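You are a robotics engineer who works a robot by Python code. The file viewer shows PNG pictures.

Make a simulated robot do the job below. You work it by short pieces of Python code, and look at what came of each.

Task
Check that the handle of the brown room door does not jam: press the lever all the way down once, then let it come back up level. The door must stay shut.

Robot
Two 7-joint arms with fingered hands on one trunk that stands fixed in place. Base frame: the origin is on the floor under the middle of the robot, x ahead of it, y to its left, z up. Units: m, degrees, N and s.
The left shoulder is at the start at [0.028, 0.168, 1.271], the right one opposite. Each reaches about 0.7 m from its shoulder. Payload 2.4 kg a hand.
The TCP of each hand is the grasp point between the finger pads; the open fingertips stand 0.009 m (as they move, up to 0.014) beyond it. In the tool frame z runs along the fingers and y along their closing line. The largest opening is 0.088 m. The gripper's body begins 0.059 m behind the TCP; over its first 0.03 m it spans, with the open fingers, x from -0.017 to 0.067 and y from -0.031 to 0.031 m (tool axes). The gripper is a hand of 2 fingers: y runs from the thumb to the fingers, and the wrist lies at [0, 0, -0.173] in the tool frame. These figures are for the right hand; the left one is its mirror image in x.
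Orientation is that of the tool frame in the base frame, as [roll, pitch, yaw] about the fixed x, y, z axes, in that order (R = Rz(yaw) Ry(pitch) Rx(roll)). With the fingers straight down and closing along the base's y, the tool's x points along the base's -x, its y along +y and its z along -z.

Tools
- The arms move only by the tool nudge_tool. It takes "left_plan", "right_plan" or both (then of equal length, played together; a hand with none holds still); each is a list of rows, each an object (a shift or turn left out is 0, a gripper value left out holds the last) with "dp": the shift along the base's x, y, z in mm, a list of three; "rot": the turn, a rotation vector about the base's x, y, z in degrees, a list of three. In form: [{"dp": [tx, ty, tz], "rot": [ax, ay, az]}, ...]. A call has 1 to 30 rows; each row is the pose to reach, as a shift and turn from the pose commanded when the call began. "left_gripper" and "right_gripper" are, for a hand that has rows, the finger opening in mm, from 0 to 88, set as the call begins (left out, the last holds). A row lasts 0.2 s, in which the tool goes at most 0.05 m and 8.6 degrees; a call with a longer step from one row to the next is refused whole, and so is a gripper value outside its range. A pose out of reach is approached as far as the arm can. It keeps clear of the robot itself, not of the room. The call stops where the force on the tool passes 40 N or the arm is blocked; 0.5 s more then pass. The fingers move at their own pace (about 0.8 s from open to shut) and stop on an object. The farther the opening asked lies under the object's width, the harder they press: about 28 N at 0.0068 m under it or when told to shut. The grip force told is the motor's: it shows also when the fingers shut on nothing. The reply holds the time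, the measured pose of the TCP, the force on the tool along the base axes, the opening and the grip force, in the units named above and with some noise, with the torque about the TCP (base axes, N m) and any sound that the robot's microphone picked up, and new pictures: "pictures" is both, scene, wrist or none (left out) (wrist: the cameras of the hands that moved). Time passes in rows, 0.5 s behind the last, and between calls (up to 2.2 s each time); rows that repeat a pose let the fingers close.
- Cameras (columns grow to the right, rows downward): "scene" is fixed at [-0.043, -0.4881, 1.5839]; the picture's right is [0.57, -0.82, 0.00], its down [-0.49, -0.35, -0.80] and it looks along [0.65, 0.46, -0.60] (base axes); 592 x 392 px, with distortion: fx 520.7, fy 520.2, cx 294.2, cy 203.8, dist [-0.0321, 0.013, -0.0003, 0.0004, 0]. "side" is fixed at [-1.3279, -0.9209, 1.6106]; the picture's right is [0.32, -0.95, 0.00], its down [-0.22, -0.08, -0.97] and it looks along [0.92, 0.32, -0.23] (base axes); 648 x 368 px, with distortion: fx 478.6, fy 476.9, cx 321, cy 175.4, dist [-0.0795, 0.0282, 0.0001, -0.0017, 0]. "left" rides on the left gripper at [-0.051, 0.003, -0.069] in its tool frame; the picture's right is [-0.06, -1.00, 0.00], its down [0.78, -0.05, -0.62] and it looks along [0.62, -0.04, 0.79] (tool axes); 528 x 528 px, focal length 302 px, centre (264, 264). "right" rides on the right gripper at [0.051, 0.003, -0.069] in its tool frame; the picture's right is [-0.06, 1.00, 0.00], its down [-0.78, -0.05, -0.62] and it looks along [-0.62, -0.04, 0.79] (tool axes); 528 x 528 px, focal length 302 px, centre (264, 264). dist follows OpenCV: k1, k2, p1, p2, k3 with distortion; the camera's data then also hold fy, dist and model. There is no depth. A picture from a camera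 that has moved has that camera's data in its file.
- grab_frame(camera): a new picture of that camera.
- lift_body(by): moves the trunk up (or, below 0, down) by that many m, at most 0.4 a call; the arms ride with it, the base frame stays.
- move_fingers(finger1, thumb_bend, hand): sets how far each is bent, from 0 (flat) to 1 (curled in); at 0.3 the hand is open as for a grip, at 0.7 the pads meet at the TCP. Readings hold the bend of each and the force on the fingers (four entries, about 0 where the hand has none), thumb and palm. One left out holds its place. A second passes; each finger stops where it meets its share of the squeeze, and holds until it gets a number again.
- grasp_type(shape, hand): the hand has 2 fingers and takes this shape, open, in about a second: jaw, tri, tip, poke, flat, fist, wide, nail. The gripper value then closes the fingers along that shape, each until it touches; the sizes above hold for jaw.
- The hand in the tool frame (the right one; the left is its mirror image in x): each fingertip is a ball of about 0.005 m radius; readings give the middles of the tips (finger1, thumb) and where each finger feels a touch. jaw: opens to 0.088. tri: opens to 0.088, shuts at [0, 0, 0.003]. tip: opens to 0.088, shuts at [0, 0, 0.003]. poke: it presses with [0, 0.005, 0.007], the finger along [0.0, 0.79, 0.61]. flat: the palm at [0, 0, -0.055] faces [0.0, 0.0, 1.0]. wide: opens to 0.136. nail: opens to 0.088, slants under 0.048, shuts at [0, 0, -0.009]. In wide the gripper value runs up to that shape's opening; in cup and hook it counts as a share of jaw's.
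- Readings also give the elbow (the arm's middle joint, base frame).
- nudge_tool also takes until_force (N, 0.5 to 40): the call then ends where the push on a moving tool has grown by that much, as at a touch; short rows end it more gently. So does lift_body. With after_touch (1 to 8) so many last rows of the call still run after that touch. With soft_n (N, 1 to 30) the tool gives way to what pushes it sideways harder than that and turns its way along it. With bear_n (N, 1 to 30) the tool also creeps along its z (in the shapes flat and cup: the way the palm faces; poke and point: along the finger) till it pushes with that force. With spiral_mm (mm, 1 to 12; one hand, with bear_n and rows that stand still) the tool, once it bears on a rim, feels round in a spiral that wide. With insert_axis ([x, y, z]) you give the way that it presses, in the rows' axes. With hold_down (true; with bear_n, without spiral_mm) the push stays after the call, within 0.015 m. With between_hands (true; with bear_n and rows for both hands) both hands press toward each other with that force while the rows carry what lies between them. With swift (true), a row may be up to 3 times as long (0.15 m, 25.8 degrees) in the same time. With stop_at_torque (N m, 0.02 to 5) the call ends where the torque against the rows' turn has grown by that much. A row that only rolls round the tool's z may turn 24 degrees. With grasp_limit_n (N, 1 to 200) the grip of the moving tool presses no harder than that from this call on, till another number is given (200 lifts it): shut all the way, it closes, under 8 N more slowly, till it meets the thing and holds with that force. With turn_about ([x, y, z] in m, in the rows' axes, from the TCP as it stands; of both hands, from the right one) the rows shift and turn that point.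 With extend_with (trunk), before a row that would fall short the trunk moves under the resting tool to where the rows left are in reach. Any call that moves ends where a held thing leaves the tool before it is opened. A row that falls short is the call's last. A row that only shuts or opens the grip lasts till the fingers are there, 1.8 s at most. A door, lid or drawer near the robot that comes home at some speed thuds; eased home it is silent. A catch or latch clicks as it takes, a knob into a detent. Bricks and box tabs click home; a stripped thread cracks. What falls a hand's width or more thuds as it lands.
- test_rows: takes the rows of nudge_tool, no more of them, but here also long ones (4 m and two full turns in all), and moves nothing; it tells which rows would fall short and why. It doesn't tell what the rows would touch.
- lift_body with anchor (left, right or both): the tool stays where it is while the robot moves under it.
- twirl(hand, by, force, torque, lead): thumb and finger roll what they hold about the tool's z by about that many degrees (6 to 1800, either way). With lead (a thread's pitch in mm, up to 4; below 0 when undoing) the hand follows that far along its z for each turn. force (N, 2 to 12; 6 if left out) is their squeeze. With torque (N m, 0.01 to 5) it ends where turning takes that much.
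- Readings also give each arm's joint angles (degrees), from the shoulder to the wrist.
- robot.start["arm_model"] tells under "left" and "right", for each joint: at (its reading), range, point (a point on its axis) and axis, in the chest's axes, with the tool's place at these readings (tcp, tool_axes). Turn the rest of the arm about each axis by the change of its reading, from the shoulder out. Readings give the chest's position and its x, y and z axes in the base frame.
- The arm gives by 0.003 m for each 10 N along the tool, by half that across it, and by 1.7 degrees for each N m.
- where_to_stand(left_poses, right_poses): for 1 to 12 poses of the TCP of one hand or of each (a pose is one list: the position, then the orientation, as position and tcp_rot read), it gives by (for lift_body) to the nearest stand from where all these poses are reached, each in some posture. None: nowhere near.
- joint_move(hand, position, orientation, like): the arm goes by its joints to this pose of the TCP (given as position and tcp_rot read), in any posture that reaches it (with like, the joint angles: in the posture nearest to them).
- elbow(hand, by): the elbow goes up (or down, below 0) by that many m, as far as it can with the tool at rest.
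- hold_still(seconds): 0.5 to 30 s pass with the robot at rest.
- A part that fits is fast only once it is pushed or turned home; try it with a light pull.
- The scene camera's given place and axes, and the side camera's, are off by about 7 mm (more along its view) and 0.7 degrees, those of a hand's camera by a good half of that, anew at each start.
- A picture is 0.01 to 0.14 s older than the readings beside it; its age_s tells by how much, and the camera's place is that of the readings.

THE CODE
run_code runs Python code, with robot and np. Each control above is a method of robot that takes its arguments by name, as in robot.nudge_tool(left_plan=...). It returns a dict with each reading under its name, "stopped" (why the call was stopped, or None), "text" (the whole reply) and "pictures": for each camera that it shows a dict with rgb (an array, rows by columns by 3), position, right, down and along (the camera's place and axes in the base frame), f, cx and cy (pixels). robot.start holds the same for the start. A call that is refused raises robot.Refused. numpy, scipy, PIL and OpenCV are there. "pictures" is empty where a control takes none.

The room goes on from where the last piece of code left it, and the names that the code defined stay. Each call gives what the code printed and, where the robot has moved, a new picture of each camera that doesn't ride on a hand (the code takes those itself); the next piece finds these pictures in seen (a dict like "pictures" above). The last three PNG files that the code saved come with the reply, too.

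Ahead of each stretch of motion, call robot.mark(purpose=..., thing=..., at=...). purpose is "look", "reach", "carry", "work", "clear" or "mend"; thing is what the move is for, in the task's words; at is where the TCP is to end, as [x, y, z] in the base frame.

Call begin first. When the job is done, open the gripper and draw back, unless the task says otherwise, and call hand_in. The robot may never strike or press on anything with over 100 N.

Request:
begin()

```text
The code runs in /workdir/runs/start0.
time: 0.0
left_position: [0.3577, -0.026, 1.1787]
left_tcp_rot: [180.0, -0.1, -180.0]
left_wrist_force: [0.6, -0.2, 0.1]
left_wrist_torque: [0.02, -0.03, 0.02]
left_opening: 0.0879
left_gripper_force: 0.1
left_shape: jaw
left_bend: [0.3, 0.3]
left_finger forces: [0.0, 0.0, 0.1, 0.0, 0.0, 0.1]
left_fingertips: [[0.0002, 0.0482, 0.0033], [0.0005, -0.0504, 0.0029]]
left_joint angles: [90.9, 14.0, -71.7, 96.6, -88.7, 108.0, -7.3]
left_elbow: [0.296, 0.2083, 1.2762]
right_position: [0.2878, -0.4274, 1.1797]
right_tcp_rot: [-180.0, -0.1, -180.0]
right_wrist_force: [-1.2, -0.4, -0.2]
right_wrist_torque: [0.01, 0.03, -0.03]
right_opening: 0.0878
right_gripper_force: 0.1
right_shape: jaw
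right_bend: [0.3, 0.3]
right_finger forces: [0.0, 0.0, 0.0, 0.1, 0.0, 0.0]
right_fingertips: [[-0.0002, 0.049, 0.0039], [0.0005, -0.0491, 0.0029]]
right_joint angles: [1.7, 85.5, 21.7, 101.2, -90.4, 112.1, 100.3]
right_elbow: [0.0524, -0.4381, 1.2591]
trunk travel left (down, up): [-0.5, 0.35]
chest position: [0.0115, -0.0025, 1.272]
chest axes: [[0.9995, -0.0001, -0.0327], [0.0002, 1.0, 0.0017], [0.0327, -0.0018, 0.9995]]
at 0 s; pictures: scene, side
```

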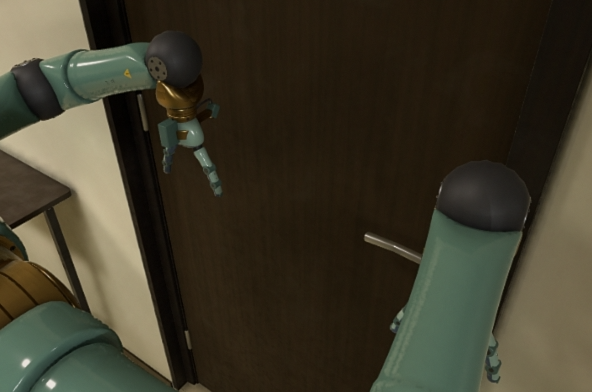

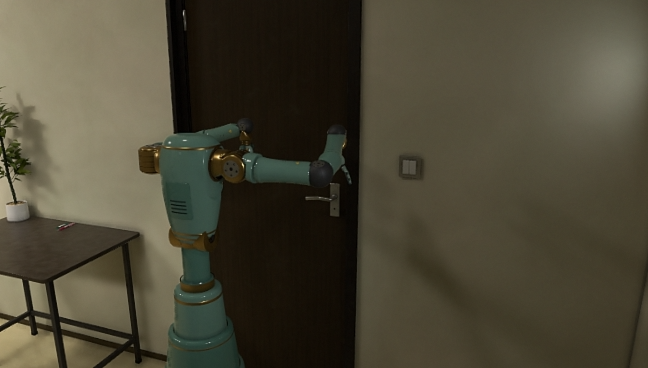

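```python
from PIL import Image
import cv2, os
print(robot.start.keys())
P={}
for c in ['scene','side','left','right']:
    r=robot.grab_frame(camera=c)
    P[c]=r['pictures'][c]
    print(c,{k:(v if k!='rgb' else v.shape) for k,v in P[c].items()})
def up(img,box,s,name,g=1.0):
    im=Image.fromarray(img).crop(box); im=im.resize((im.width*s,im.height*s),Image.BICUBIC)
    a=np.asarray(im)/255.; Image.fromarray((a**g*255).astype(np.uint8)).save(name)
up(P['side']['rgb'],(280,160,380,240),9,'a.png',0.7)
up(P['scene']['rgb'],(340,200,460,300),8,'b.png',0.7)
Image.fromarray(np.hstack([P['left']['rgb'],P['right']['rgb']])).save('c.png')
print(robot.start['arm_model'])
```

```text
dict_keys(['stopped', 'text', 'time', 'left_position', 'left_tcp_rot', 'left_wrist_force', 'left_wrist_torque', 'left_opening', 'left_gripper_force', 'left_shape', 'left_bend', 'left_finger forces', 'left_fingertips', 'left_joint angles', 'left_elbow', 'right_position', 'right_tcp_rot', 'right_wrist_force', 'right_wrist_torque', 'right_opening', 'right_gripper_force', 'right_shape', 'right_bend', 'right_finger forces', 'right_fingertips', 'right_joint angles', 'right_elbow', 'trunk travel left (down, up)', 'chest position', 'chest axes', 'pictures', 'arm_model'])
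scene {'position': array([-0.043 , -0.4881,  1.5839]), 'right': array([ 0.5745, -0.8185,  0.    ]), 'down': array([-0.4917, -0.3451, -0.7994]), 'along': array([ 0.6544,  0.4593, -0.6008]), 'f': 520.7, 'cx': 294.2, 'cy': 203.8, 'fy': 520.2, 'dist': array([-0.0321,  0.013 , -0.0003,  0.0004,  0.    ]), 'model': 'radial', 'age_s': 0.024, 'rgb': (392, 592, 3)}
side {'position': array([-1.3279, -0.9209,  1.6106]), 'right': array([ 0.3246, -0.9458,  0.    ]), 'down': array([-0.2195, -0.0753, -0.9727]), 'along': array([ 0.92  ,  0.3157, -0.2321]), 'f': 478.6, 'cx': 321.0, 'cy': 175.4, 'fy': 476.9, 'dist': array([-0.0795,  0.0282,  0.0001, -0.0017,  0.    ]), 'model': 'radial', 'age_s': 0.037, 'rgb': (368, 648, 3)}
left {'position': array([ 0.4056, -0.0229,  1.2483]), 'right': array([ 6.210e-02, -9.981e-01, -6.000e-04]), 'down': array([-0.7832, -0.0492,  0.6199]), 'along': array([-0.6188, -0.0381, -0.7847]), 'f': 302.0, 'cx': 264.0, 'cy': 264.0, 'age_s': 0.045, 'rgb': (528, 528, 3)}
right {'position': array([ 0.2377, -0.4239,  1.2486]), 'right': array([ 6.180e-02,  9.981e-01, -3.000e-04]), 'down': array([ 0.7846, -0.0484,  0.618 ]), 'along': array([ 0.6169, -0.0384, -0.7861]), 'f': 302.0, 'cx': 264.0, 'cy': 264.0, 'age_s': 0.053, 'rgb': (528, 528, 3)}
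{'left': {'at': [90.95, 13.97, -71.72, 96.6, -88.73, 108.0, -7.31], 'range': [[-66.0, 170.0], [-23.0, 147.0], [-147.0, 147.0], [2.0, 144.0], [-164.0, 164.0], [-115.0, 115.0], [-172.0, 172.0]], 'point': [[0.0164, 0.106, 0.0001], [0.0164, 0.17, 0.0], [0.0951, 0.1896, 0.0015], [0.2848, 0.21, 0.0138], [0.3208, 0.1384, 0.0405], [0.3395, -0.0216, 0.094], [0.3414, -0.0217, 0.039]], 'axis': [[-0.0001, -1.0, 0.0017], [-0.0194, 0.0017, 0.9998], [-0.9703, -0.2414, -0.0184], [0.0941, -0.306, -0.9474], [-0.11, 0.9426, -0.3154], [0.9913, 0.1271, 0.034], [-0.0346, 0.0025, 0.9994]], 'slides': [False, False, False, False, False, False, False], 'tcp': [0.3455, -0.022, -0.079], 'tool_axes': [[-0.9994, 0.0002, -0.0346], [0.0003, 1.0, -0.0025], [0.0346, -0.0025, -0.9994]]}, 'right': {'at': [1.72, 85.49, 21.74, 101.24, -90.44, 112.12, 100.25], 'range': [[-66.0, 170.0], [-23.0, 147.0], [-147.0, 147.0], [2.0, 144.0], [-164.0, 164.0], [-115.0, 115.0], [-172.0, 172.0]], 'point': [[0.0163, -0.1015, 0.0005], [0.0163, -0.1656, 0.0006], [0.0165, -0.2465, -0.0056], [0.0422, -0.436, -0.0092], [0.1189, -0.4497, 0.0234], [0.2713, -0.4215, 0.0925], [0.2732, -0.4217, 0.0375]], 'axis': [[-0.0001, -1.0, 0.0017], [-0.9995, 0.0, -0.0329], [0.0025, -0.997, -0.0769], [-0.4008, -0.0714, 0.9134], [0.8981, 0.1663, 0.4071], [-0.1779, 0.984, -0.0095], [0.0344, -0.0034, -0.9994]], 'slides': [False, False, False, False, False, False, False], 'tcp': [0.2773, -0.4221, -0.0805], 'tool_axes': [[-0.9994, -0.0002, -0.0344], [-0.0001, 1.0, -0.0034], [0.0344, -0.0034, -0.9994]]}}
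at 0 s; pictures: a.png, b.png, c.png
```

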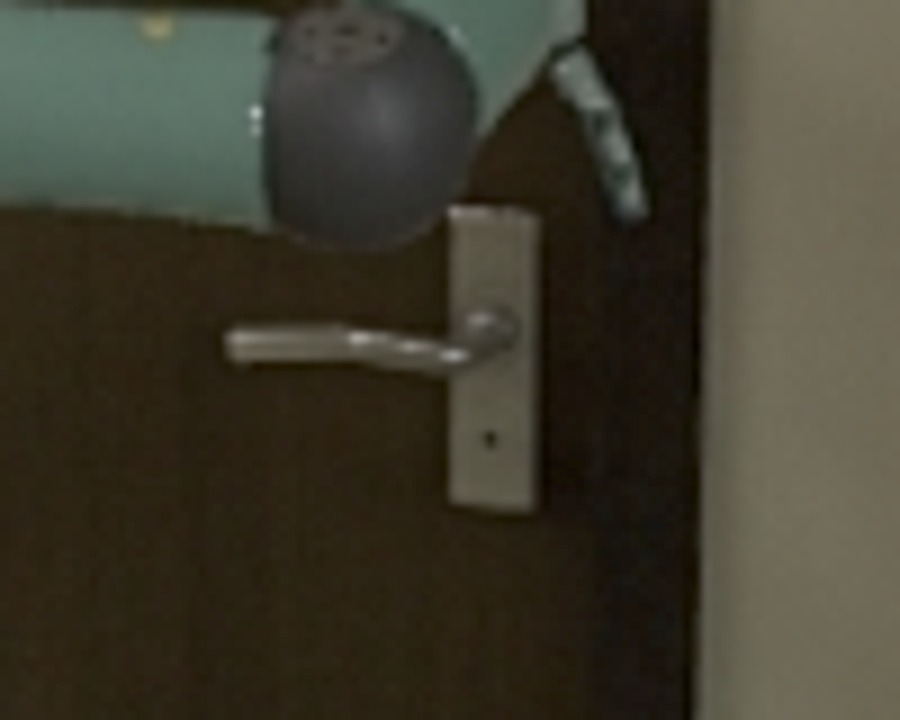

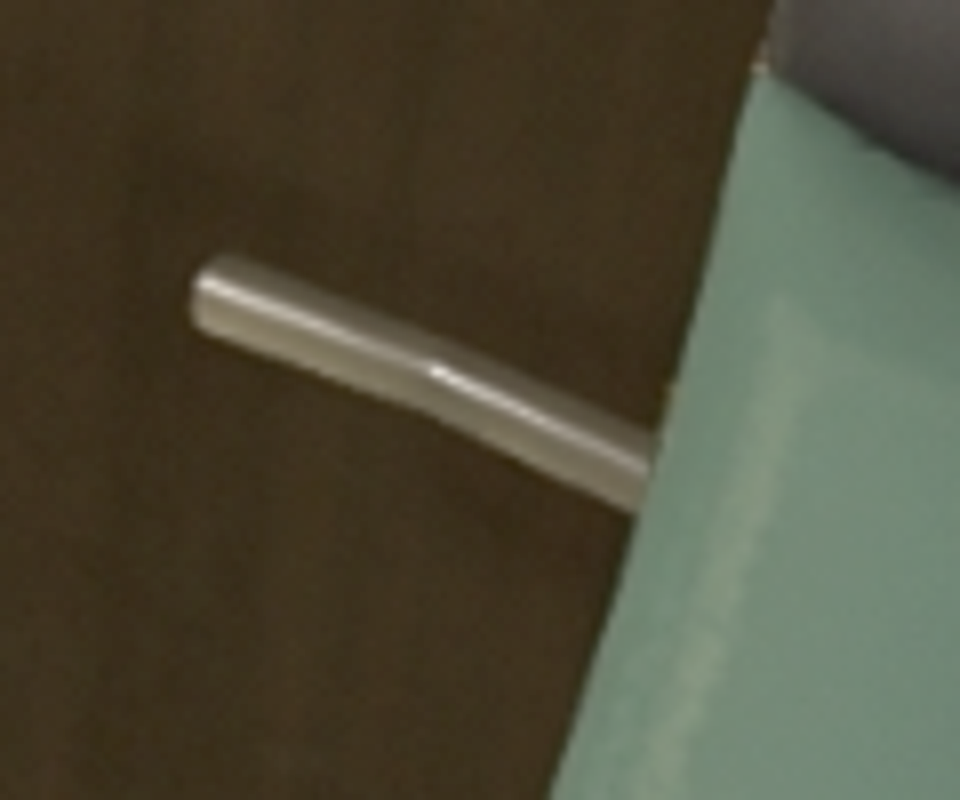

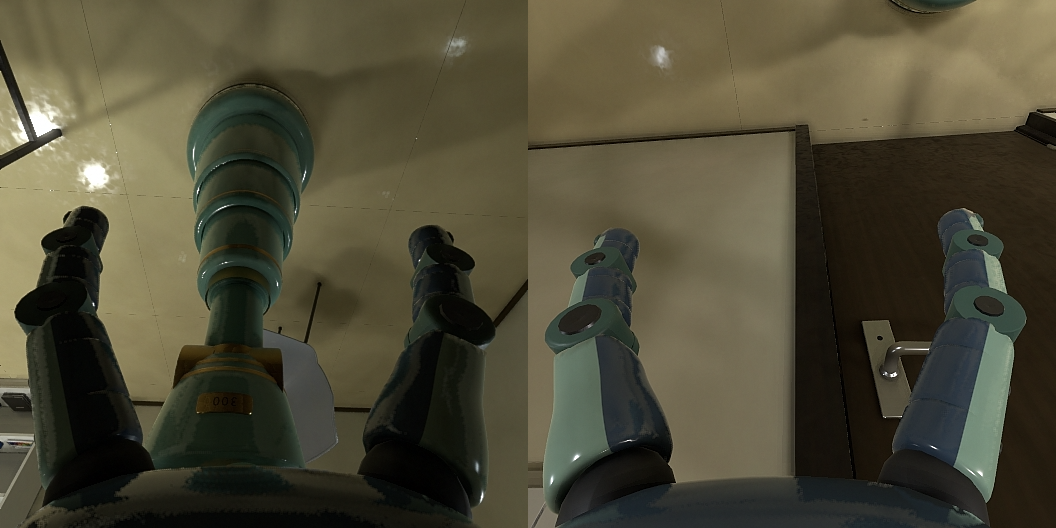

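```python
def ray(p,u,v):
    if 'dist' in p:
        K=np.array([[p['f'],0,p['cx']],[0,p['fy'],p['cy']],[0,0,1.]])
        x,y=cv2.undistortPoints(np.array([[[u,v]]],float),K,np.array(p['dist']))[0,0]
    else: x,y=(u-p['cx'])/p['f'],(v-p['cy'])/p['f']
    d=x*np.array(p['right'])+y*np.array(p['down'])+np.array(p['along'])
    return np.array(p['position']),d/np.linalg.norm(d)
def tri(*rs):
    A=np.zeros((3,3));b=np.zeros(3)
    for o,d in rs:
        M=np.eye(3)-np.outer(d,d);A+=M;b+=M@o
    X=np.linalg.solve(A,b)
    return X.round(4),[round(float(np.linalg.norm(np.cross(X-o,d))),4) for o,d in rs]
def proj(p,X):
    d=np.array(X)-p['position'];c=np.array([d@p['right'],d@p['down'],d@p['along']])
    K=np.array([[p['f'],0,p['cx']],[0,p.get('fy',p['f']),p['cy']],[0,0,1.]])
    return cv2.projectPoints(c[None],np.zeros(3),np.zeros(3),K,np.array(p.get('dist',np.zeros(5)),float))[0][0,0]
def plane(r,ax,val):
    o,d=r;return (o+d*(val-o[ax])/d[ax]).round(4)
up(P['right']['rgb'],(320,305,420,425),8,'a.png',0.7)
up(P['right']['rgb'],(0,80,528,200),2,'b.png',0.7)
up(P['scene']['rgb'],(0,0,592,392),2,'c.png',0.55)
S=lambda x,y:ray(P['side'],280+x/9-.5,160+y/9-.5)
C=lambda x,y:ray(P['scene'],340+x/8-.5,200+y/8-.5)
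print('tip',tri(S(228,345),C(203,293)))
print('bend',tri(S(355,343),C(430,380)))
for u,v in [(10,150),(130,140),(260,131),(290,144),(480,132)]:
    print(plane(ray(P['right'],u,v),2,0))
```

```text
tip (array([ 0.5559, -0.2044,  1.0281]), [0.0045, 0.0045])
bend (array([ 0.55  , -0.2649,  1.037 ]), [0.0021, 0.0021])
[ 0.567 -1.477  0.   ]
[ 0.5587 -0.978   0.    ]
[ 0.5569 -0.4597  0.    ]
[ 0.6134 -0.3431  0.    ]
[ 0.6137  0.3994 -0.    ]
at 0 s; pictures: a.png, b.png, c.png
```

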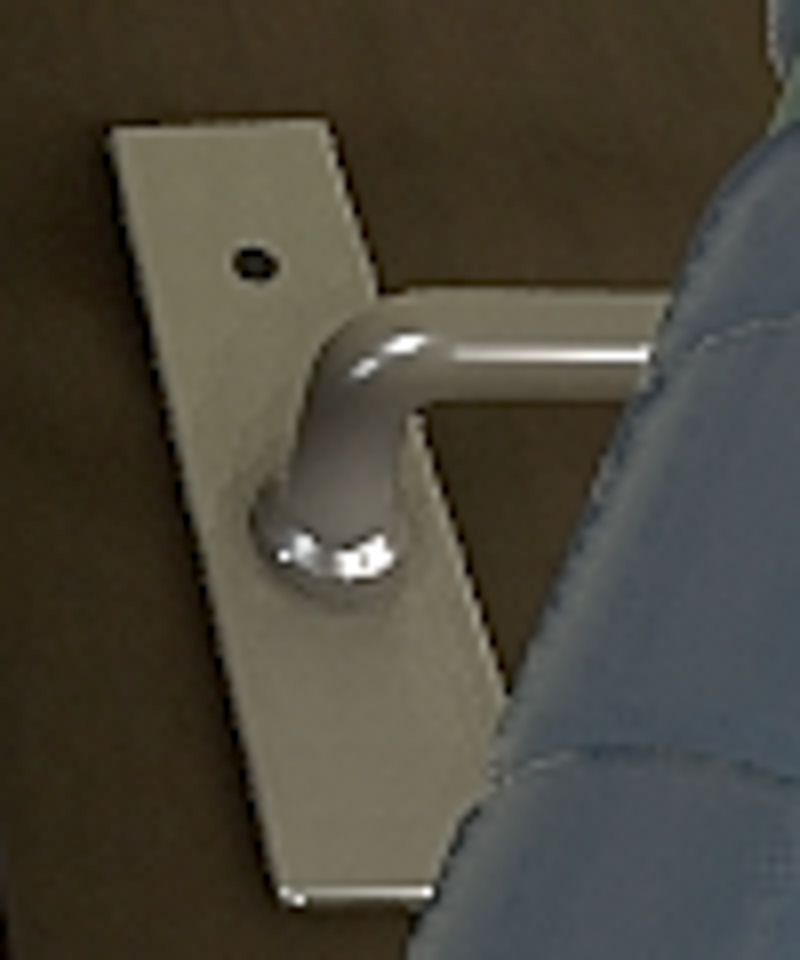

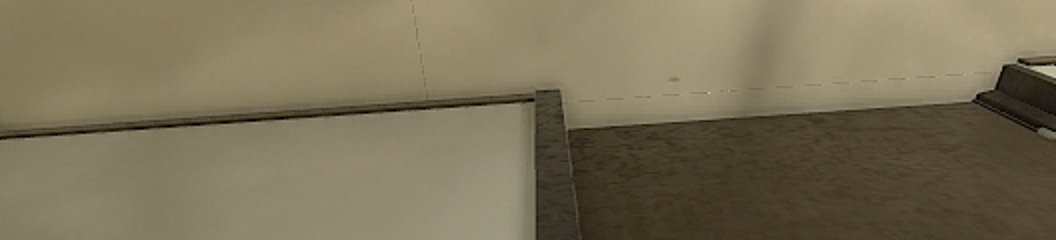

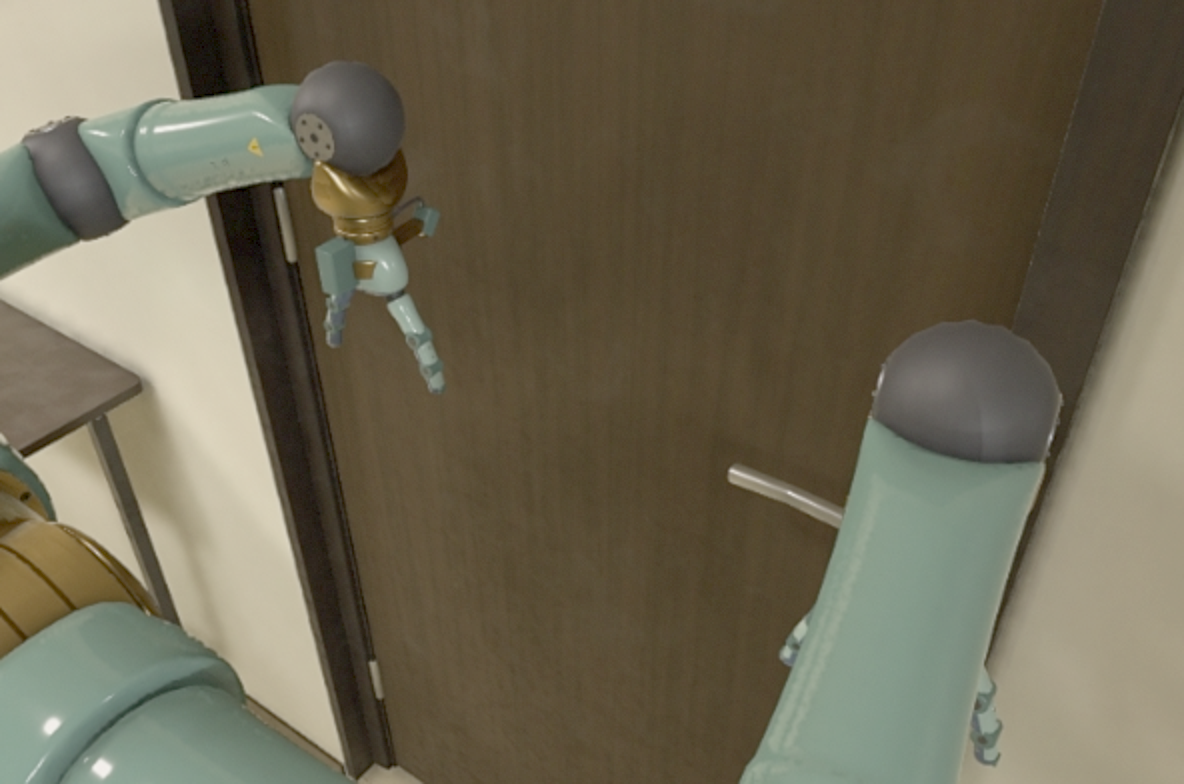

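```python
Rr=lambda x,y:ray(P['right'],320+x/8-.5,305+y/8-.5)
for n,a,b in [('key',(490,438),(256,263)),('BR',(536,512),(112,130)),('BL',(450,503),(327,120)),('TR',(538,212),(285,903)),('base',(492,330),(325,535)),('elb',(458,357),(380,350))]:
    print(n,tri(S(*a),Rr(*b)))
for x in (0.60,0.61):
  for n,b in [('key',(256,263)),('BR',(112,130)),('BL',(327,120)),('TR',(285,903)),('base',(325,535))]:
    print(x,n,plane(Rr(*b),0,x))
for x in (0.545,0.555):
    print(x,plane(Rr(500,345),0,x),plane(Rr(640,345),0,x),plane(C(203,293),0,x),plane(C(430,380),0,x),plane(C(640,472),0,x))
```

```text
key (array([ 0.5772, -0.3262,  0.9871]), [0.0006, 0.0006])
BR (array([ 0.5889, -0.3443,  0.9473]), [0.0025, 0.0025])
BL (array([ 0.5856, -0.3035,  0.949 ]), [0.0004, 0.0004])
TR (array([ 0.5455, -0.3562,  1.1096]), [0.0033, 0.0033])
base (array([ 0.5675, -0.33  ,  1.0447]), [0.0005, 0.0005])
elb (array([ 0.5253, -0.327 ,  1.0426]), [0.0, 0.0])
0.6 key [ 0.6    -0.319   0.9694]
0.6 BR [ 0.6    -0.3391  0.9368]
0.6 BL [ 0.6    -0.2981  0.9365]
0.6 TR [ 0.6    -0.3404  1.0831]
0.6 base [ 0.6    -0.3202  1.0244]
0.61 key [ 0.61   -0.3161  0.9617]
0.61 BR [ 0.61   -0.3368  0.9282]
0.61 BL [ 0.61   -0.2946  0.9279]
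0.61 TR [ 0.61   -0.3381  1.0785]
0.61 base [ 0.61   -0.3173  1.0182]
0.545 [ 0.545  -0.3028  1.0284] [ 0.545  -0.2827  1.0293] [ 0.545  -0.2144  1.0389] [ 0.545  -0.2647  1.0412] [ 0.545  -0.3091  1.0404]
0.555 [ 0.555  -0.2989  1.0212] [ 0.555  -0.2781  1.0222] [ 0.555  -0.2098  1.0296] [ 0.555  -0.2609  1.0319] [ 0.555  -0.3061  1.0311]
at 0 s; pictures: none, as the robot has not moved
```

```python
from scipy.spatial.transform import Rotation as Ro
def RR(e): return Ro.from_euler('xyz',e,degrees=True)
p0=np.array(robot.start['right_position']); R0=RR(robot.start['right_tcp_rot'])
Rg=Ro.from_matrix(np.array([[0,1,0],[0,0,1],[1,0,0]]).T)
Rg2=Ro.from_matrix(np.array([[0,-1,0],[0,0,-1],[1,0,0]]).T)
def ease(n,a=0.25):
    t=(np.arange(n)+.5)/n; v=np.minimum(1,np.minimum(t,1-t)/a); s=np.cumsum(v); return s/s[-1]
def rows_to(p0,R0,p1,R1,n):
    rv=(R1*R0.inv()).as_rotvec(degrees=True)
    return [{'dp':((np.array(p1)-p0)*1000*s).tolist(),'rot':(rv*s).tolist()} for s in ease(n)]
pre=np.array([0.475,-0.24,1.027])
for R1 in (Rg,Rg2):
    rows=rows_to(p0,R0,pre,R1,20)
    g=np.array([0.55,-0.24,1.027]); piv=np.array([0.55,-0.32,1.027])
    ext=[{'dp':((g-p0)*1000).tolist(),'rot':rows[-1]['rot']}]
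    for a in (15,30,45,55):
        Q=Ro.from_rotvec([-a,0,0],degrees=True)
        ext.append({'dp':((piv+Q.apply(g-piv)-p0)*1000).tolist(),'rot':(Q*R1*R0.inv()).as_rotvec(degrees=True).tolist()})
    r=robot.test_rows(right_plan=rows+ext); print(r['text'])
```

```text
every row is in reach
right fingertips at the last pose, as now bent (base frame): [[0.553, -0.232, 0.99], [0.552, -0.312, 0.934]]
right hand would fall short: row 12, 13, 14, 15, 16, 17, 18, 19, 20, 21, 22, 23, 24, 25 (row 12: joint 5 at its end (1 is at the shoulder); short by 0.014 m and 6.0 degrees; another posture of the arm reaches the last pose; with extend_with the robot looks for a place from which the rows are in reach)
right fingertips at the last pose, as now bent (base frame): [[0.553, -0.312, 0.934], [0.552, -0.232, 0.99]]
at 0 s; pictures: scene, side
```

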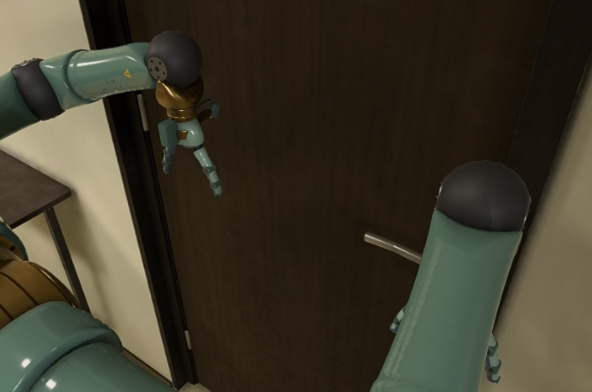

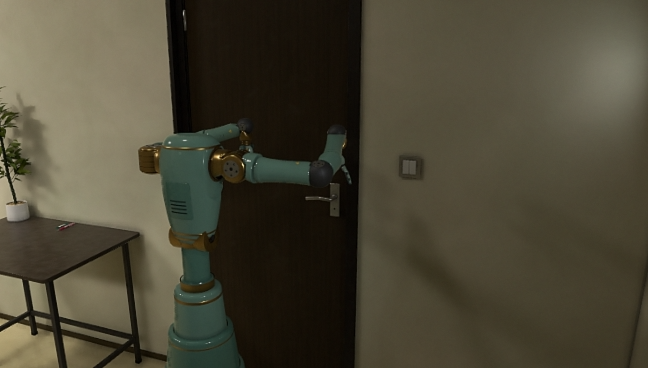

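```python
robot.mark(purpose='reach',thing='lever of the brown room door',at=pre.tolist())
r=robot.nudge_tool(right_plan=rows_to(p0,R0,pre,Rg,20),right_gripper=50,pictures='wrist')
print(r['text'])
W1=r['pictures']['right']
up(W1['rgb'],(0,0,528,528),2,'a.png',0.7)
print({k:v for k,v in W1.items() if k!='rgb'})
```

```text
time: 5.0
left_position: [0.357, -0.0254, 1.1795]
left_tcp_rot: [180.0, -0.1, -180.0]
left_wrist_force: [-0.5, -0.2, 0.8]
left_wrist_torque: [-0.02, 0.01, -0.01]
left_opening: 0.0879
left_gripper_force: 0.1
left_shape: jaw
left_bend: [0.3, 0.3]
left_finger forces: [0.0, 0.0, 0.0, 0.0, 0.0, 0.1]
left_fingertips: [[0.0002, 0.0482, 0.0033], [0.0005, -0.0504, 0.0029]]
left_joint angles: [91.1, 13.8, -71.7, 96.3, -88.6, 108.1, -7.3]
left_elbow: [0.297, 0.207, 1.2761]
right_position: [0.4741, -0.2367, 1.0285]
right_tcp_rot: [90.1, 0.0, 90.0]
right_wrist_force: [0.9, 0.2, -0.8]
right_wrist_torque: [-0.02, -0.01, 0.0]
right_opening: 0.0492
right_gripper_force: 0.0
right_shape: jaw
right_bend: [0.47, 0.48]
right_finger forces: [0.0, 0.0, 0.1, 0.0, 0.1, 0.0]
right_fingertips: [[-0.0002, 0.0297, 0.0035], [0.0006, -0.0317, 0.0028]]
right_joint angles: [1.9, 2.0, 12.7, 102.1, -133.5, 17.5, 136.8]
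right_elbow: [0.057, -0.1808, 1.0032]
right joints allow a turn about the tool's z of: [40.0, -350.0]
trunk travel left (down, up): [-0.5, 0.35]
chest position: [0.0109, -0.0011, 1.2711]
chest axes: [[0.9995, 0.0, -0.0329], [0.0, 1.0, 0.0005], [0.0329, -0.0005, 0.9995]]
{'position': array([ 0.4056, -0.1865,  1.0301]), 'right': array([ 0.0015, -0.0625,  0.9981]), 'down': array([-0.6201, -0.7831, -0.0481]), 'along': array([ 0.7846, -0.6187, -0.04  ]), 'f': 302.0, 'cx': 264.0, 'cy': 264.0, 'age_s': 0.05}
at 5 s; pictures: scene, side, a.png
```

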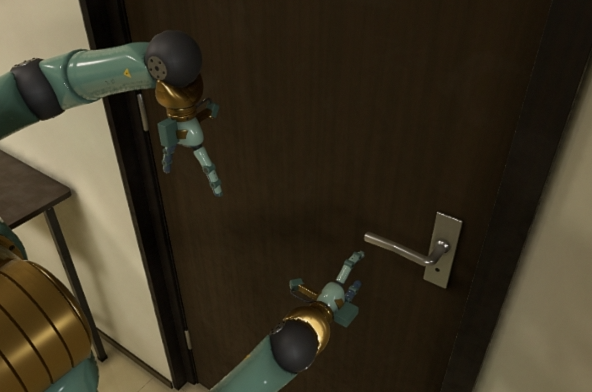

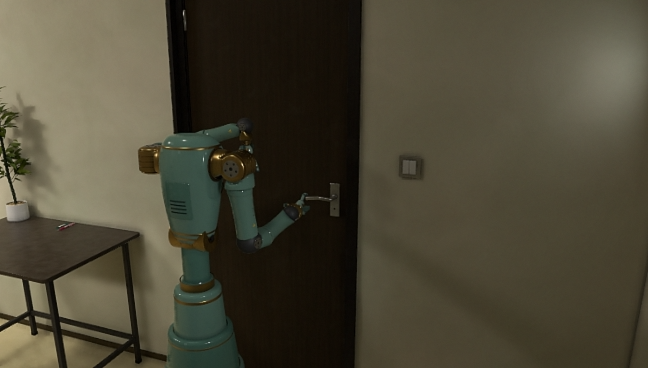

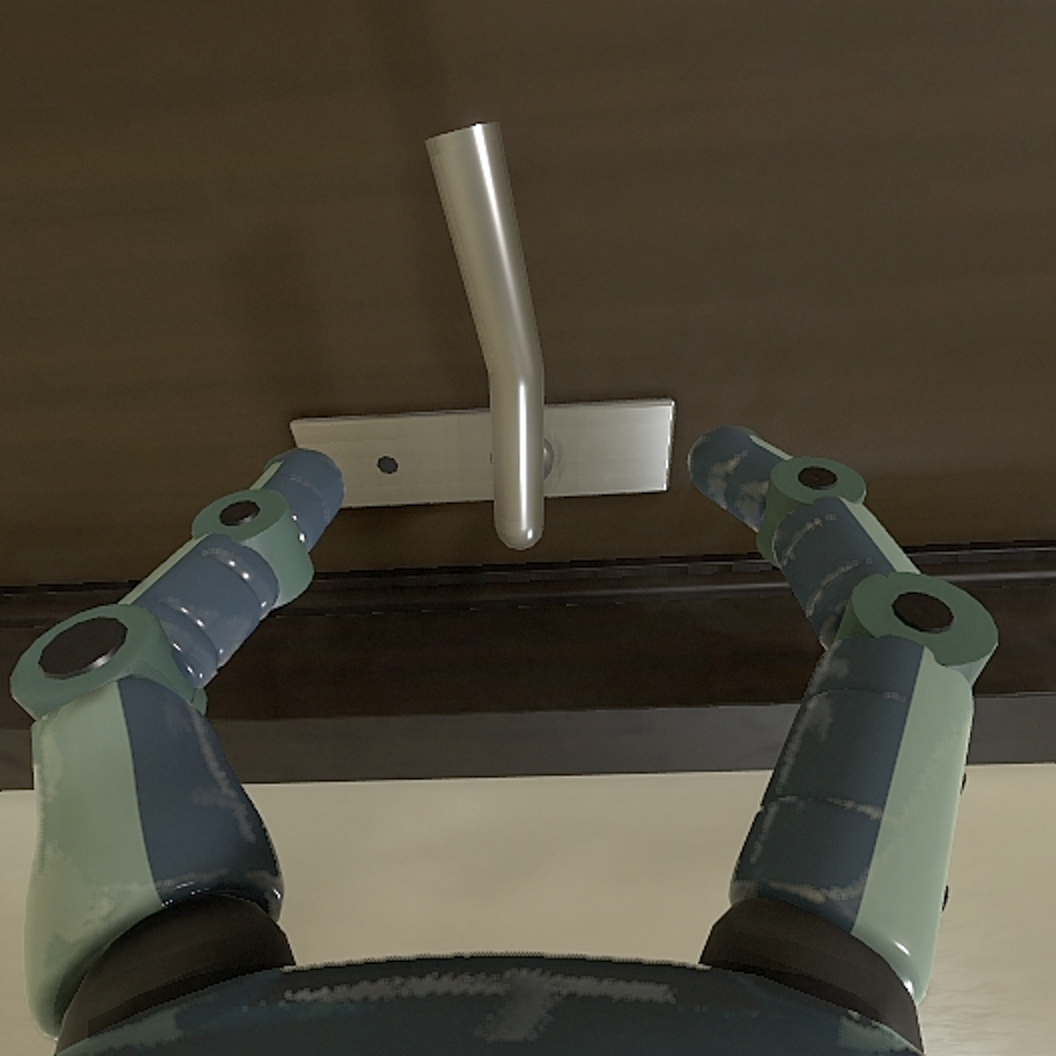

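```python
r=robot.grab_frame(camera='right'); W1=r['pictures']['right']; print(r['right_position'],r['right_tcp_rot'],W1['position'])
S1=seen['scene']
up(W1['rgb'],(130,40,360,290),4,'a.png',0.7)
up(S1['rgb'],(340,200,480,300),8,'b.png',0.7)
```

```text
Traceback (most recent call last):
  File "code6", line 2, in <module>
    r=robot.grab_frame(camera='right'); W1=r['pictures']['right']; print(r['right_position'],r['right_tcp_rot'],W1['position'])
                                                                         ~^^^^^^^^^^^^^^^^^^
KeyError: 'right_position'
at 5 s; pictures: none, as the robot has not moved
```

```python
print(W1['position'],W1['along'])
S1=seen['scene']
up(W1['rgb'],(130,40,360,290),4,'a.png',0.7)
up(S1['rgb'],(340,200,480,300),8,'b.png',0.7)
```

```text
[ 0.4056 -0.1865  1.0301] [ 0.7846 -0.6187 -0.04  ]
at 5 s; pictures: a.png, b.png
```

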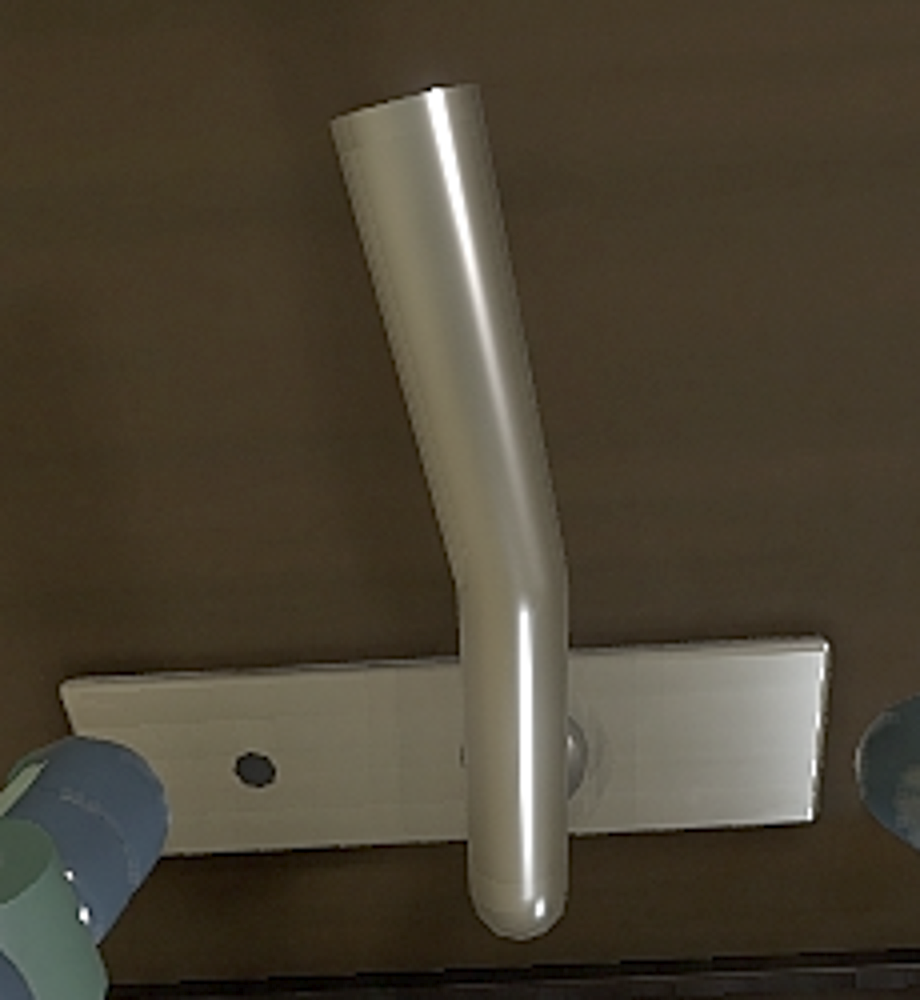

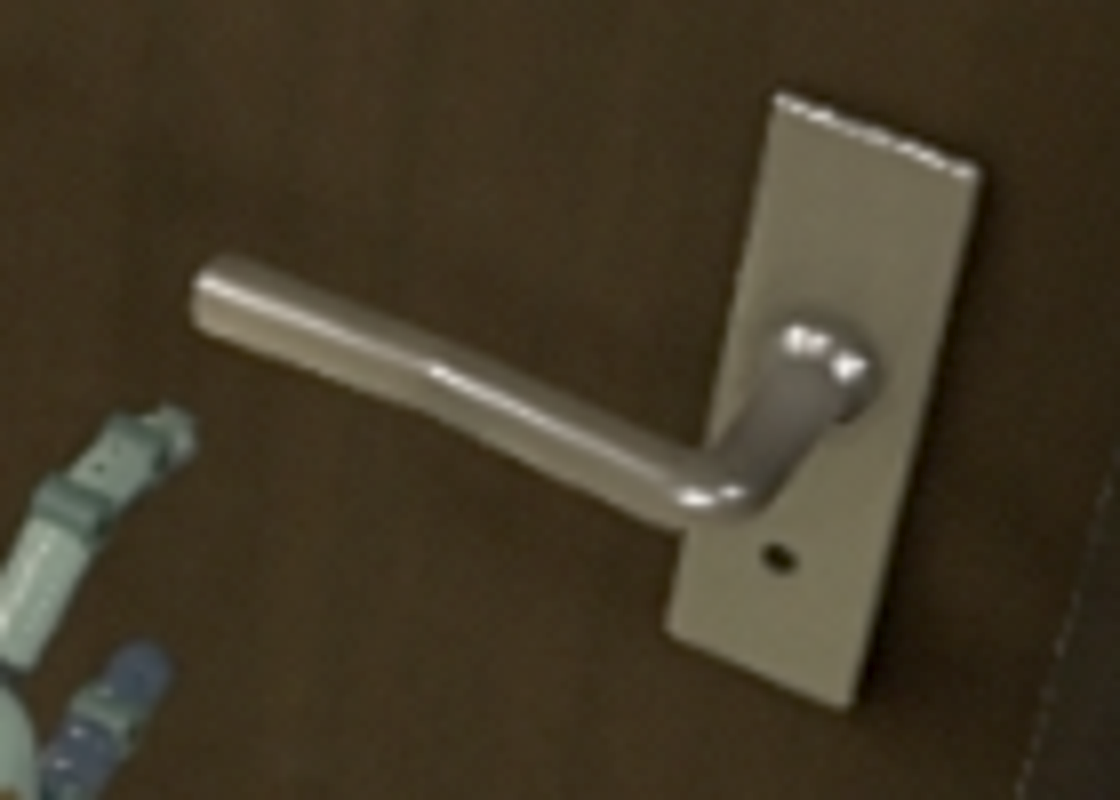

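```python
Wf=lambda x,y:ray(W1,130+x/4-.5,40+y/4-.5)
print('key',tri(Wf(255,769),Rr(256,263)),tri(Wf(255,769),C(778,558)))
print('BL',tri(Wf(62,686),Rr(327,120)),tri(Wf(62,686),C(667,628)))
print('TR',tri(Wf(815,820),Rr(285,903)),tri(Wf(815,820),C(975,175)))
print('TL',tri(Wf(828,645),C(778,98)))
print('base',tri(Wf(522,757),Rr(325,535)),tri(Wf(522,757),C(825,368)))
print('tip',tri(Wf(406,104),C(210,292)))
print('bend',tri(Wf(513,575),C(440,380)))
print('elb',tri(Wf(518,885),C(715,490)),tri(Wf(518,885),Rr(375,350)))
for x in (0.54,0.545,0.55,0.555):
    print(x,[plane(Wf(*a),0,x) for a in [(331,122),(481,86),(456,575),(567,575),(518,885)]],plane(Rr(500,345),0,x),plane(Rr(640,345),0,x))
```

```text
key (array([ 0.6125, -0.3148,  0.9625]), [0.0024, 0.0024]) (array([ 0.6218, -0.3187,  0.9619]), [0.0001, 0.0001])
BL (array([ 0.6118, -0.2935,  0.9294]), [0.0025, 0.0025]) (array([ 0.6241, -0.2979,  0.9266]), [0.0005, 0.0005])
TR (array([ 0.6154, -0.336 ,  1.0776]), [0.0018, 0.0018]) (array([ 0.6198, -0.339 ,  1.0792]), [0.0013, 0.0013])
TL (array([ 0.6209, -0.298 ,  1.0788]), [0.0011, 0.0011])
base (array([ 0.614 , -0.3156,  1.0173]), [0.0015, 0.0015]) (array([ 0.6209, -0.3193,  1.0177]), [0.0006, 0.0006])
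tip (array([ 0.575 , -0.2012,  1.0128]), [0.0011, 0.0011])
bend (array([ 0.5686, -0.2573,  1.0213]), [0.0009, 0.0009])
elb (array([ 0.5733, -0.3159,  1.018 ]), [0.0003, 0.0003]) (array([ 0.5667, -0.3129,  1.0162]), [0.0031, 0.0031])
0.54 [array([ 0.54  , -0.1984,  1.0096]), array([ 0.54  , -0.1965,  1.024 ]), array([ 0.54  , -0.2438,  1.0167]), array([ 0.54  , -0.2446,  1.0297]), array([ 0.54  , -0.29  ,  1.0206])] [ 0.54   -0.3048  1.032 ] [ 0.54   -0.285   1.0329]
0.545 [array([ 0.545 , -0.1989,  1.0089]), array([ 0.545 , -0.1969,  1.0237]), array([ 0.545 , -0.2459,  1.0162]), array([ 0.545 , -0.2468,  1.0296]), array([ 0.545 , -0.2938,  1.0202])] [ 0.545  -0.3028  1.0284] [ 0.545  -0.2827  1.0293]
0.55 [array([ 0.55  , -0.1993,  1.0081]), array([ 0.55  , -0.1972,  1.0235]), array([ 0.55  , -0.2481,  1.0157]), array([ 0.55  , -0.2489,  1.0296]), array([ 0.55  , -0.2977,  1.0199])] [ 0.55   -0.3008  1.0248] [ 0.55   -0.2804  1.0257]
0.555 [array([ 0.555 , -0.1998,  1.0073]), array([ 0.555 , -0.1976,  1.0233]), array([ 0.555 , -0.2502,  1.0152]), array([ 0.555 , -0.2511,  1.0296]), array([ 0.555 , -0.3015,  1.0195])] [ 0.555  -0.2989  1.0212] [ 0.555  -0.2781  1.0222]
at 5 s; pictures: none, as the robot has not moved
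```

```python
pc=np.array([0.4741,-0.2367,1.0285]); Rc=RR([90.1,0,90.0])
def tool(u,v,x):
    o,d=ray(W1,u/2-.5,v/2-.5); o=Rc.inv().apply(o-pc); d=Rc.inv().apply(d); return (o+d*(x-o[0])/d[0]).round(4)
for n,u,v,x in [('f dip',818,477,0.008),('f pip',922,612,0.009),('f tip',722,460,0),('t dip',238,513,0.008),('t pip',82,648,0.009),('t tip',308,482,0),('f in1',692,480,0),('f in2',757,535,0),('f in3',780,570,0),('f in4',825,645,0)]:
    print(n,tool(u,v,x))
```

```text
f dip [ 0.008   0.0337 -0.0077]
f pip [ 0.009   0.0339 -0.0309]
f tip [0.     0.0276 0.0097]
t dip [ 0.008 -0.037 -0.009]
t pip [ 0.009  -0.0431 -0.0309]
t tip [ 0.     -0.0361  0.0097]
f in1 [0.     0.0221 0.0048]
f in2 [ 0.      0.0276 -0.0084]
f in3 [ 0.      0.0283 -0.0151]
f in4 [ 0.      0.0292 -0.0267]
at 5 s; pictures: none, as the robot has not moved
```

```python
def show(r):
    print({k:r[k] for k in ['time','stopped','right_position','right_tcp_rot','right_wrist_force','right_wrist_torque','right_opening','right_gripper_force','right_finger forces','right_fingertips']})
    print([l for l in r['text'].split('\n') if not l.startswith(('left_','right_','chest','trunk','time'))])
g=np.array([0.568,-0.229,1.0177]); Rt=Ro.from_rotvec([-8,0,0],degrees=True)*Rg
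rv=(Rt*Rc.inv()).as_rotvec(degrees=True); d=(g-pc)*1000
s=ease(8); sl=np.minimum(1,s*1.5)
rows=[{'dp':[d[0]*a,d[1]*b,d[2]*b],'rot':(rv*b).tolist()} for a,b in zip(s,sl)]
robot.mark(purpose='reach',thing='lever of the brown room door',at=g.tolist())
r=robot.nudge_tool(right_plan=rows,pictures='wrist'); show(r)
W2=r['pictures']['right']; up(W2['rgb'],(0,0,528,528),2,'a.png',0.7)
up(robot.grab_frame(camera='scene')['pictures']['scene']['rgb'],(340,200,480,300),8,'b.png',0.7)
```

```text
{'time': 7.1, 'stopped': None, 'right_position': [0.5683, -0.2295, 1.0161], 'right_tcp_rot': [90.1, 8.0, 90.0], 'right_wrist_force': [0.2, -0.2, 0.3], 'right_wrist_torque': [-0.03, -0.04, 0.0], 'right_opening': 0.0492, 'right_gripper_force': 0.0, 'right_finger forces': [0.1, 0.1, 0.1, 0.0, 0.0, 0.1], 'right_fingertips': [[-0.0002, 0.0297, 0.0035], [0.0006, -0.0317, 0.0028]]}
["right joints allow a turn about the tool's z of: [100.0, -340.0]"]
at 7 s; pictures: scene, side, a.png, b.png
```

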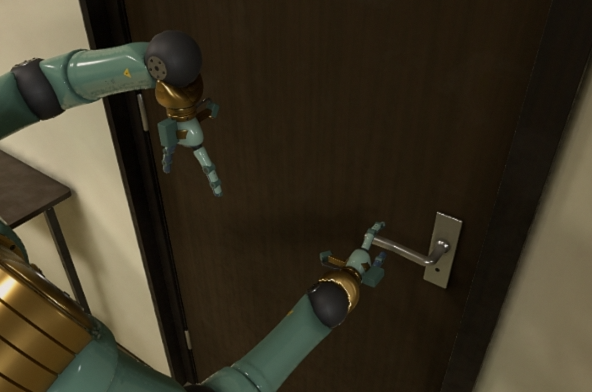

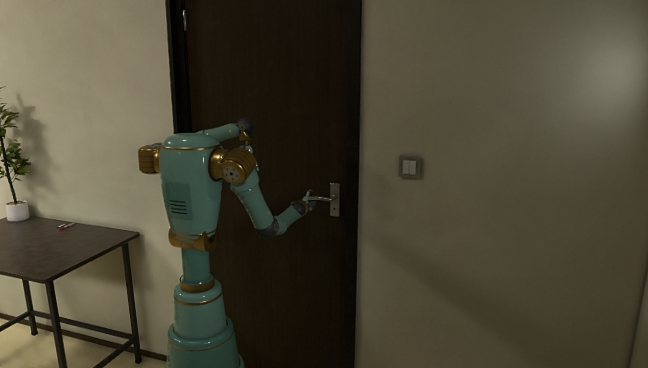

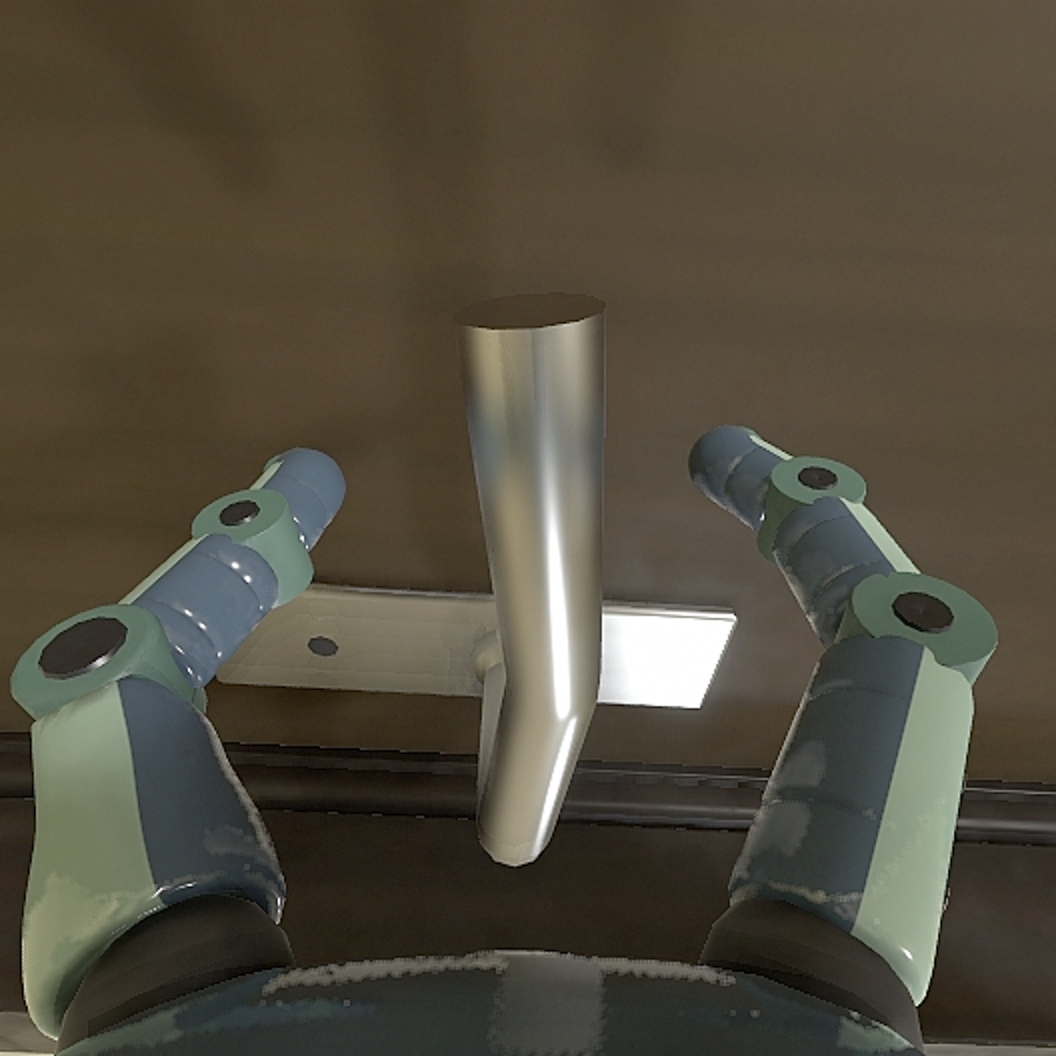

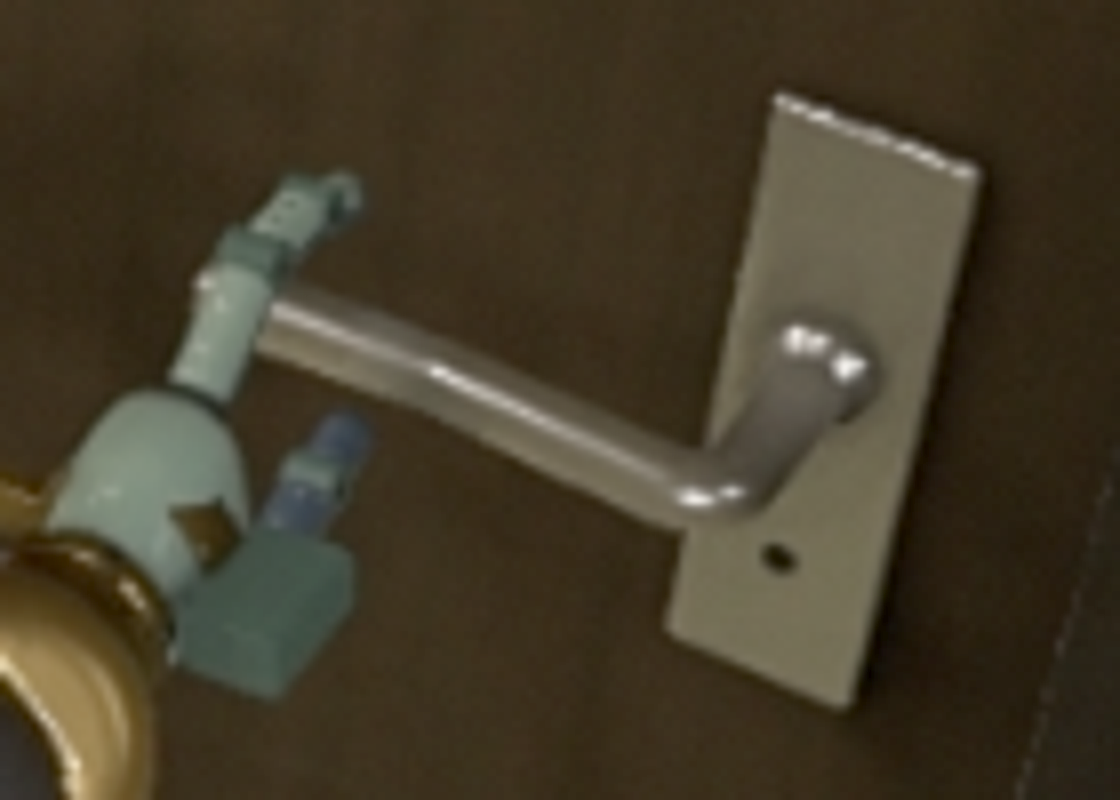

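```python
W2f=lambda x,y:ray(W2,x/2-.5,y/2-.5)
print(W2['position'])
print('tip',tri(Wf(406,104),W2f(531,311)))
print('bend',tri(Wf(513,575),W2f(552,695)))
print('key',tri(Wf(255,769),W2f(322,646)))
print('TL',tri(Wf(828,645),W2f(736,614)))
print('TR',tri(Wf(815,820),W2f(699,708)))
print('elb',tri(Wf(518,885),W2f(514,838)))
a=W2f(456,318)[1];b=W2f(606,303)[1];print('ang2',np.degrees(np.arccos(a@b)))
a=Wf(331,122)[1];b=Wf(481,86)[1];print('ang1',np.degrees(np.arccos(a@b)))
```

```text
[ 0.5004 -0.1788  1.0118]
tip (array([ 0.5642, -0.1997,  1.014 ]), [0.0005, 0.0005])
bend (array([ 0.554 , -0.2505,  1.0217]), [0.001, 0.001])
key (array([ 0.6128, -0.3133,  0.9644]), [0.0002, 0.0002])
TL (array([ 0.6169, -0.2952,  1.0783]), [0.0003, 0.0003])
TR (array([ 0.6142, -0.3342,  1.0779]), [0.0008, 0.0008])
elb (array([ 0.5581, -0.304 ,  1.0189]), [0.0004, 0.0004])
ang2 13.376394616473656
ang1 6.078371423552438
at 7 s; pictures: none, as the robot has not moved
```

```python
robot.mark(purpose='reach',thing='lever of the brown room door',at=[0.568,-0.229,1.018])
r=robot.nudge_tool(right_plan=[{'dp':[0,0.3,2.2]}]*4,right_gripper=0,grasp_limit_n=20,pictures='wrist'); show(r)
W3=r['pictures']['right']; up(W3['rgb'],(0,0,528,528),2,'a.png',0.7)
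up(robot.grab_frame(camera='scene')['pictures']['scene']['rgb'],(340,200,480,300),8,'b.png',0.7)
print(r['text'])
```

```text
{'time': 8.3, 'stopped': None, 'right_position': [0.5688, -0.228, 1.0176], 'right_tcp_rot': [90.1, 8.0, 90.0], 'right_wrist_force': [0.3, 0.8, 0.6], 'right_wrist_torque': [0.02, -0.01, 0.03], 'right_opening': 0.0201, 'right_gripper_force': 0.1, 'right_finger forces': [0.0, 0.1, 0.1, 0.0, 0.0, 0.1], 'right_fingertips': [[0.0001, 0.0159, 0.0032], [0.0001, -0.0146, 0.0032]]}
["right joints allow a turn about the tool's z of: [100.0, -340.0]"]
time: 8.3
left_position: [0.3571, -0.0255, 1.1795]
left_tcp_rot: [180.0, -0.1, -180.0]
left_wrist_force: [0.0, 0.0, -0.5]
left_mean force: [0.03, -0.14, 0.27]
left_wrist_torque: [-0.01, -0.01, 0.0]
left_opening: 0.0879
left_gripper_force: 0.1
left_shape: jaw
left_bend: [0.3, 0.3]
left_finger forces: [0.0, 0.0, 0.1, 0.0, 0.0, 0.0]
left_fingertips: [[0.0002, 0.0482, 0.0033], [0.0005, -0.0504, 0.0029]]
left_joint angles: [91.1, 13.8, -71.7, 96.5, -88.6, 108.1, -7.2]
left_elbow: [0.297, 0.207, 1.2761]
right_position: [0.5688, -0.228, 1.0176]
right_tcp_rot: [90.1, 8.0, 90.0]
right_wrist_force: [0.3, 0.8, 0.6]
right_mean force: [-0.3, 0.36, -0.02]
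right_wrist_torque: [0.02, -0.01, 0.03]
right_opening: 0.0201
right_gripper_force: 0.1
right_shape: jaw
right_bend: [0.6, 0.62]
right_finger forces: [0.0, 0.1, 0.1, 0.0, 0.0, 0.1]
right_fingertips: [[0.0001, 0.0159, 0.0032], [0.0001, -0.0146, 0.0032]]
right_joint angles: [21.2, 8.0, 2.2, 74.5, -128.5, 6.1, 127.4]
right_elbow: [0.1429, -0.2054, 1.0312]
right joints allow a turn about the tool's z of: [100.0, -340.0]
trunk travel left (down, up): [-0.5, 0.35]
chest position: [0.0113, -0.001, 1.2707]
chest axes: [[0.9994, 0.0, -0.0334], [0.0, 1.0, 0.0005], [0.0334, -0.0005, 0.9994]]
at 9 s; pictures: scene, side, a.png, b.png
```

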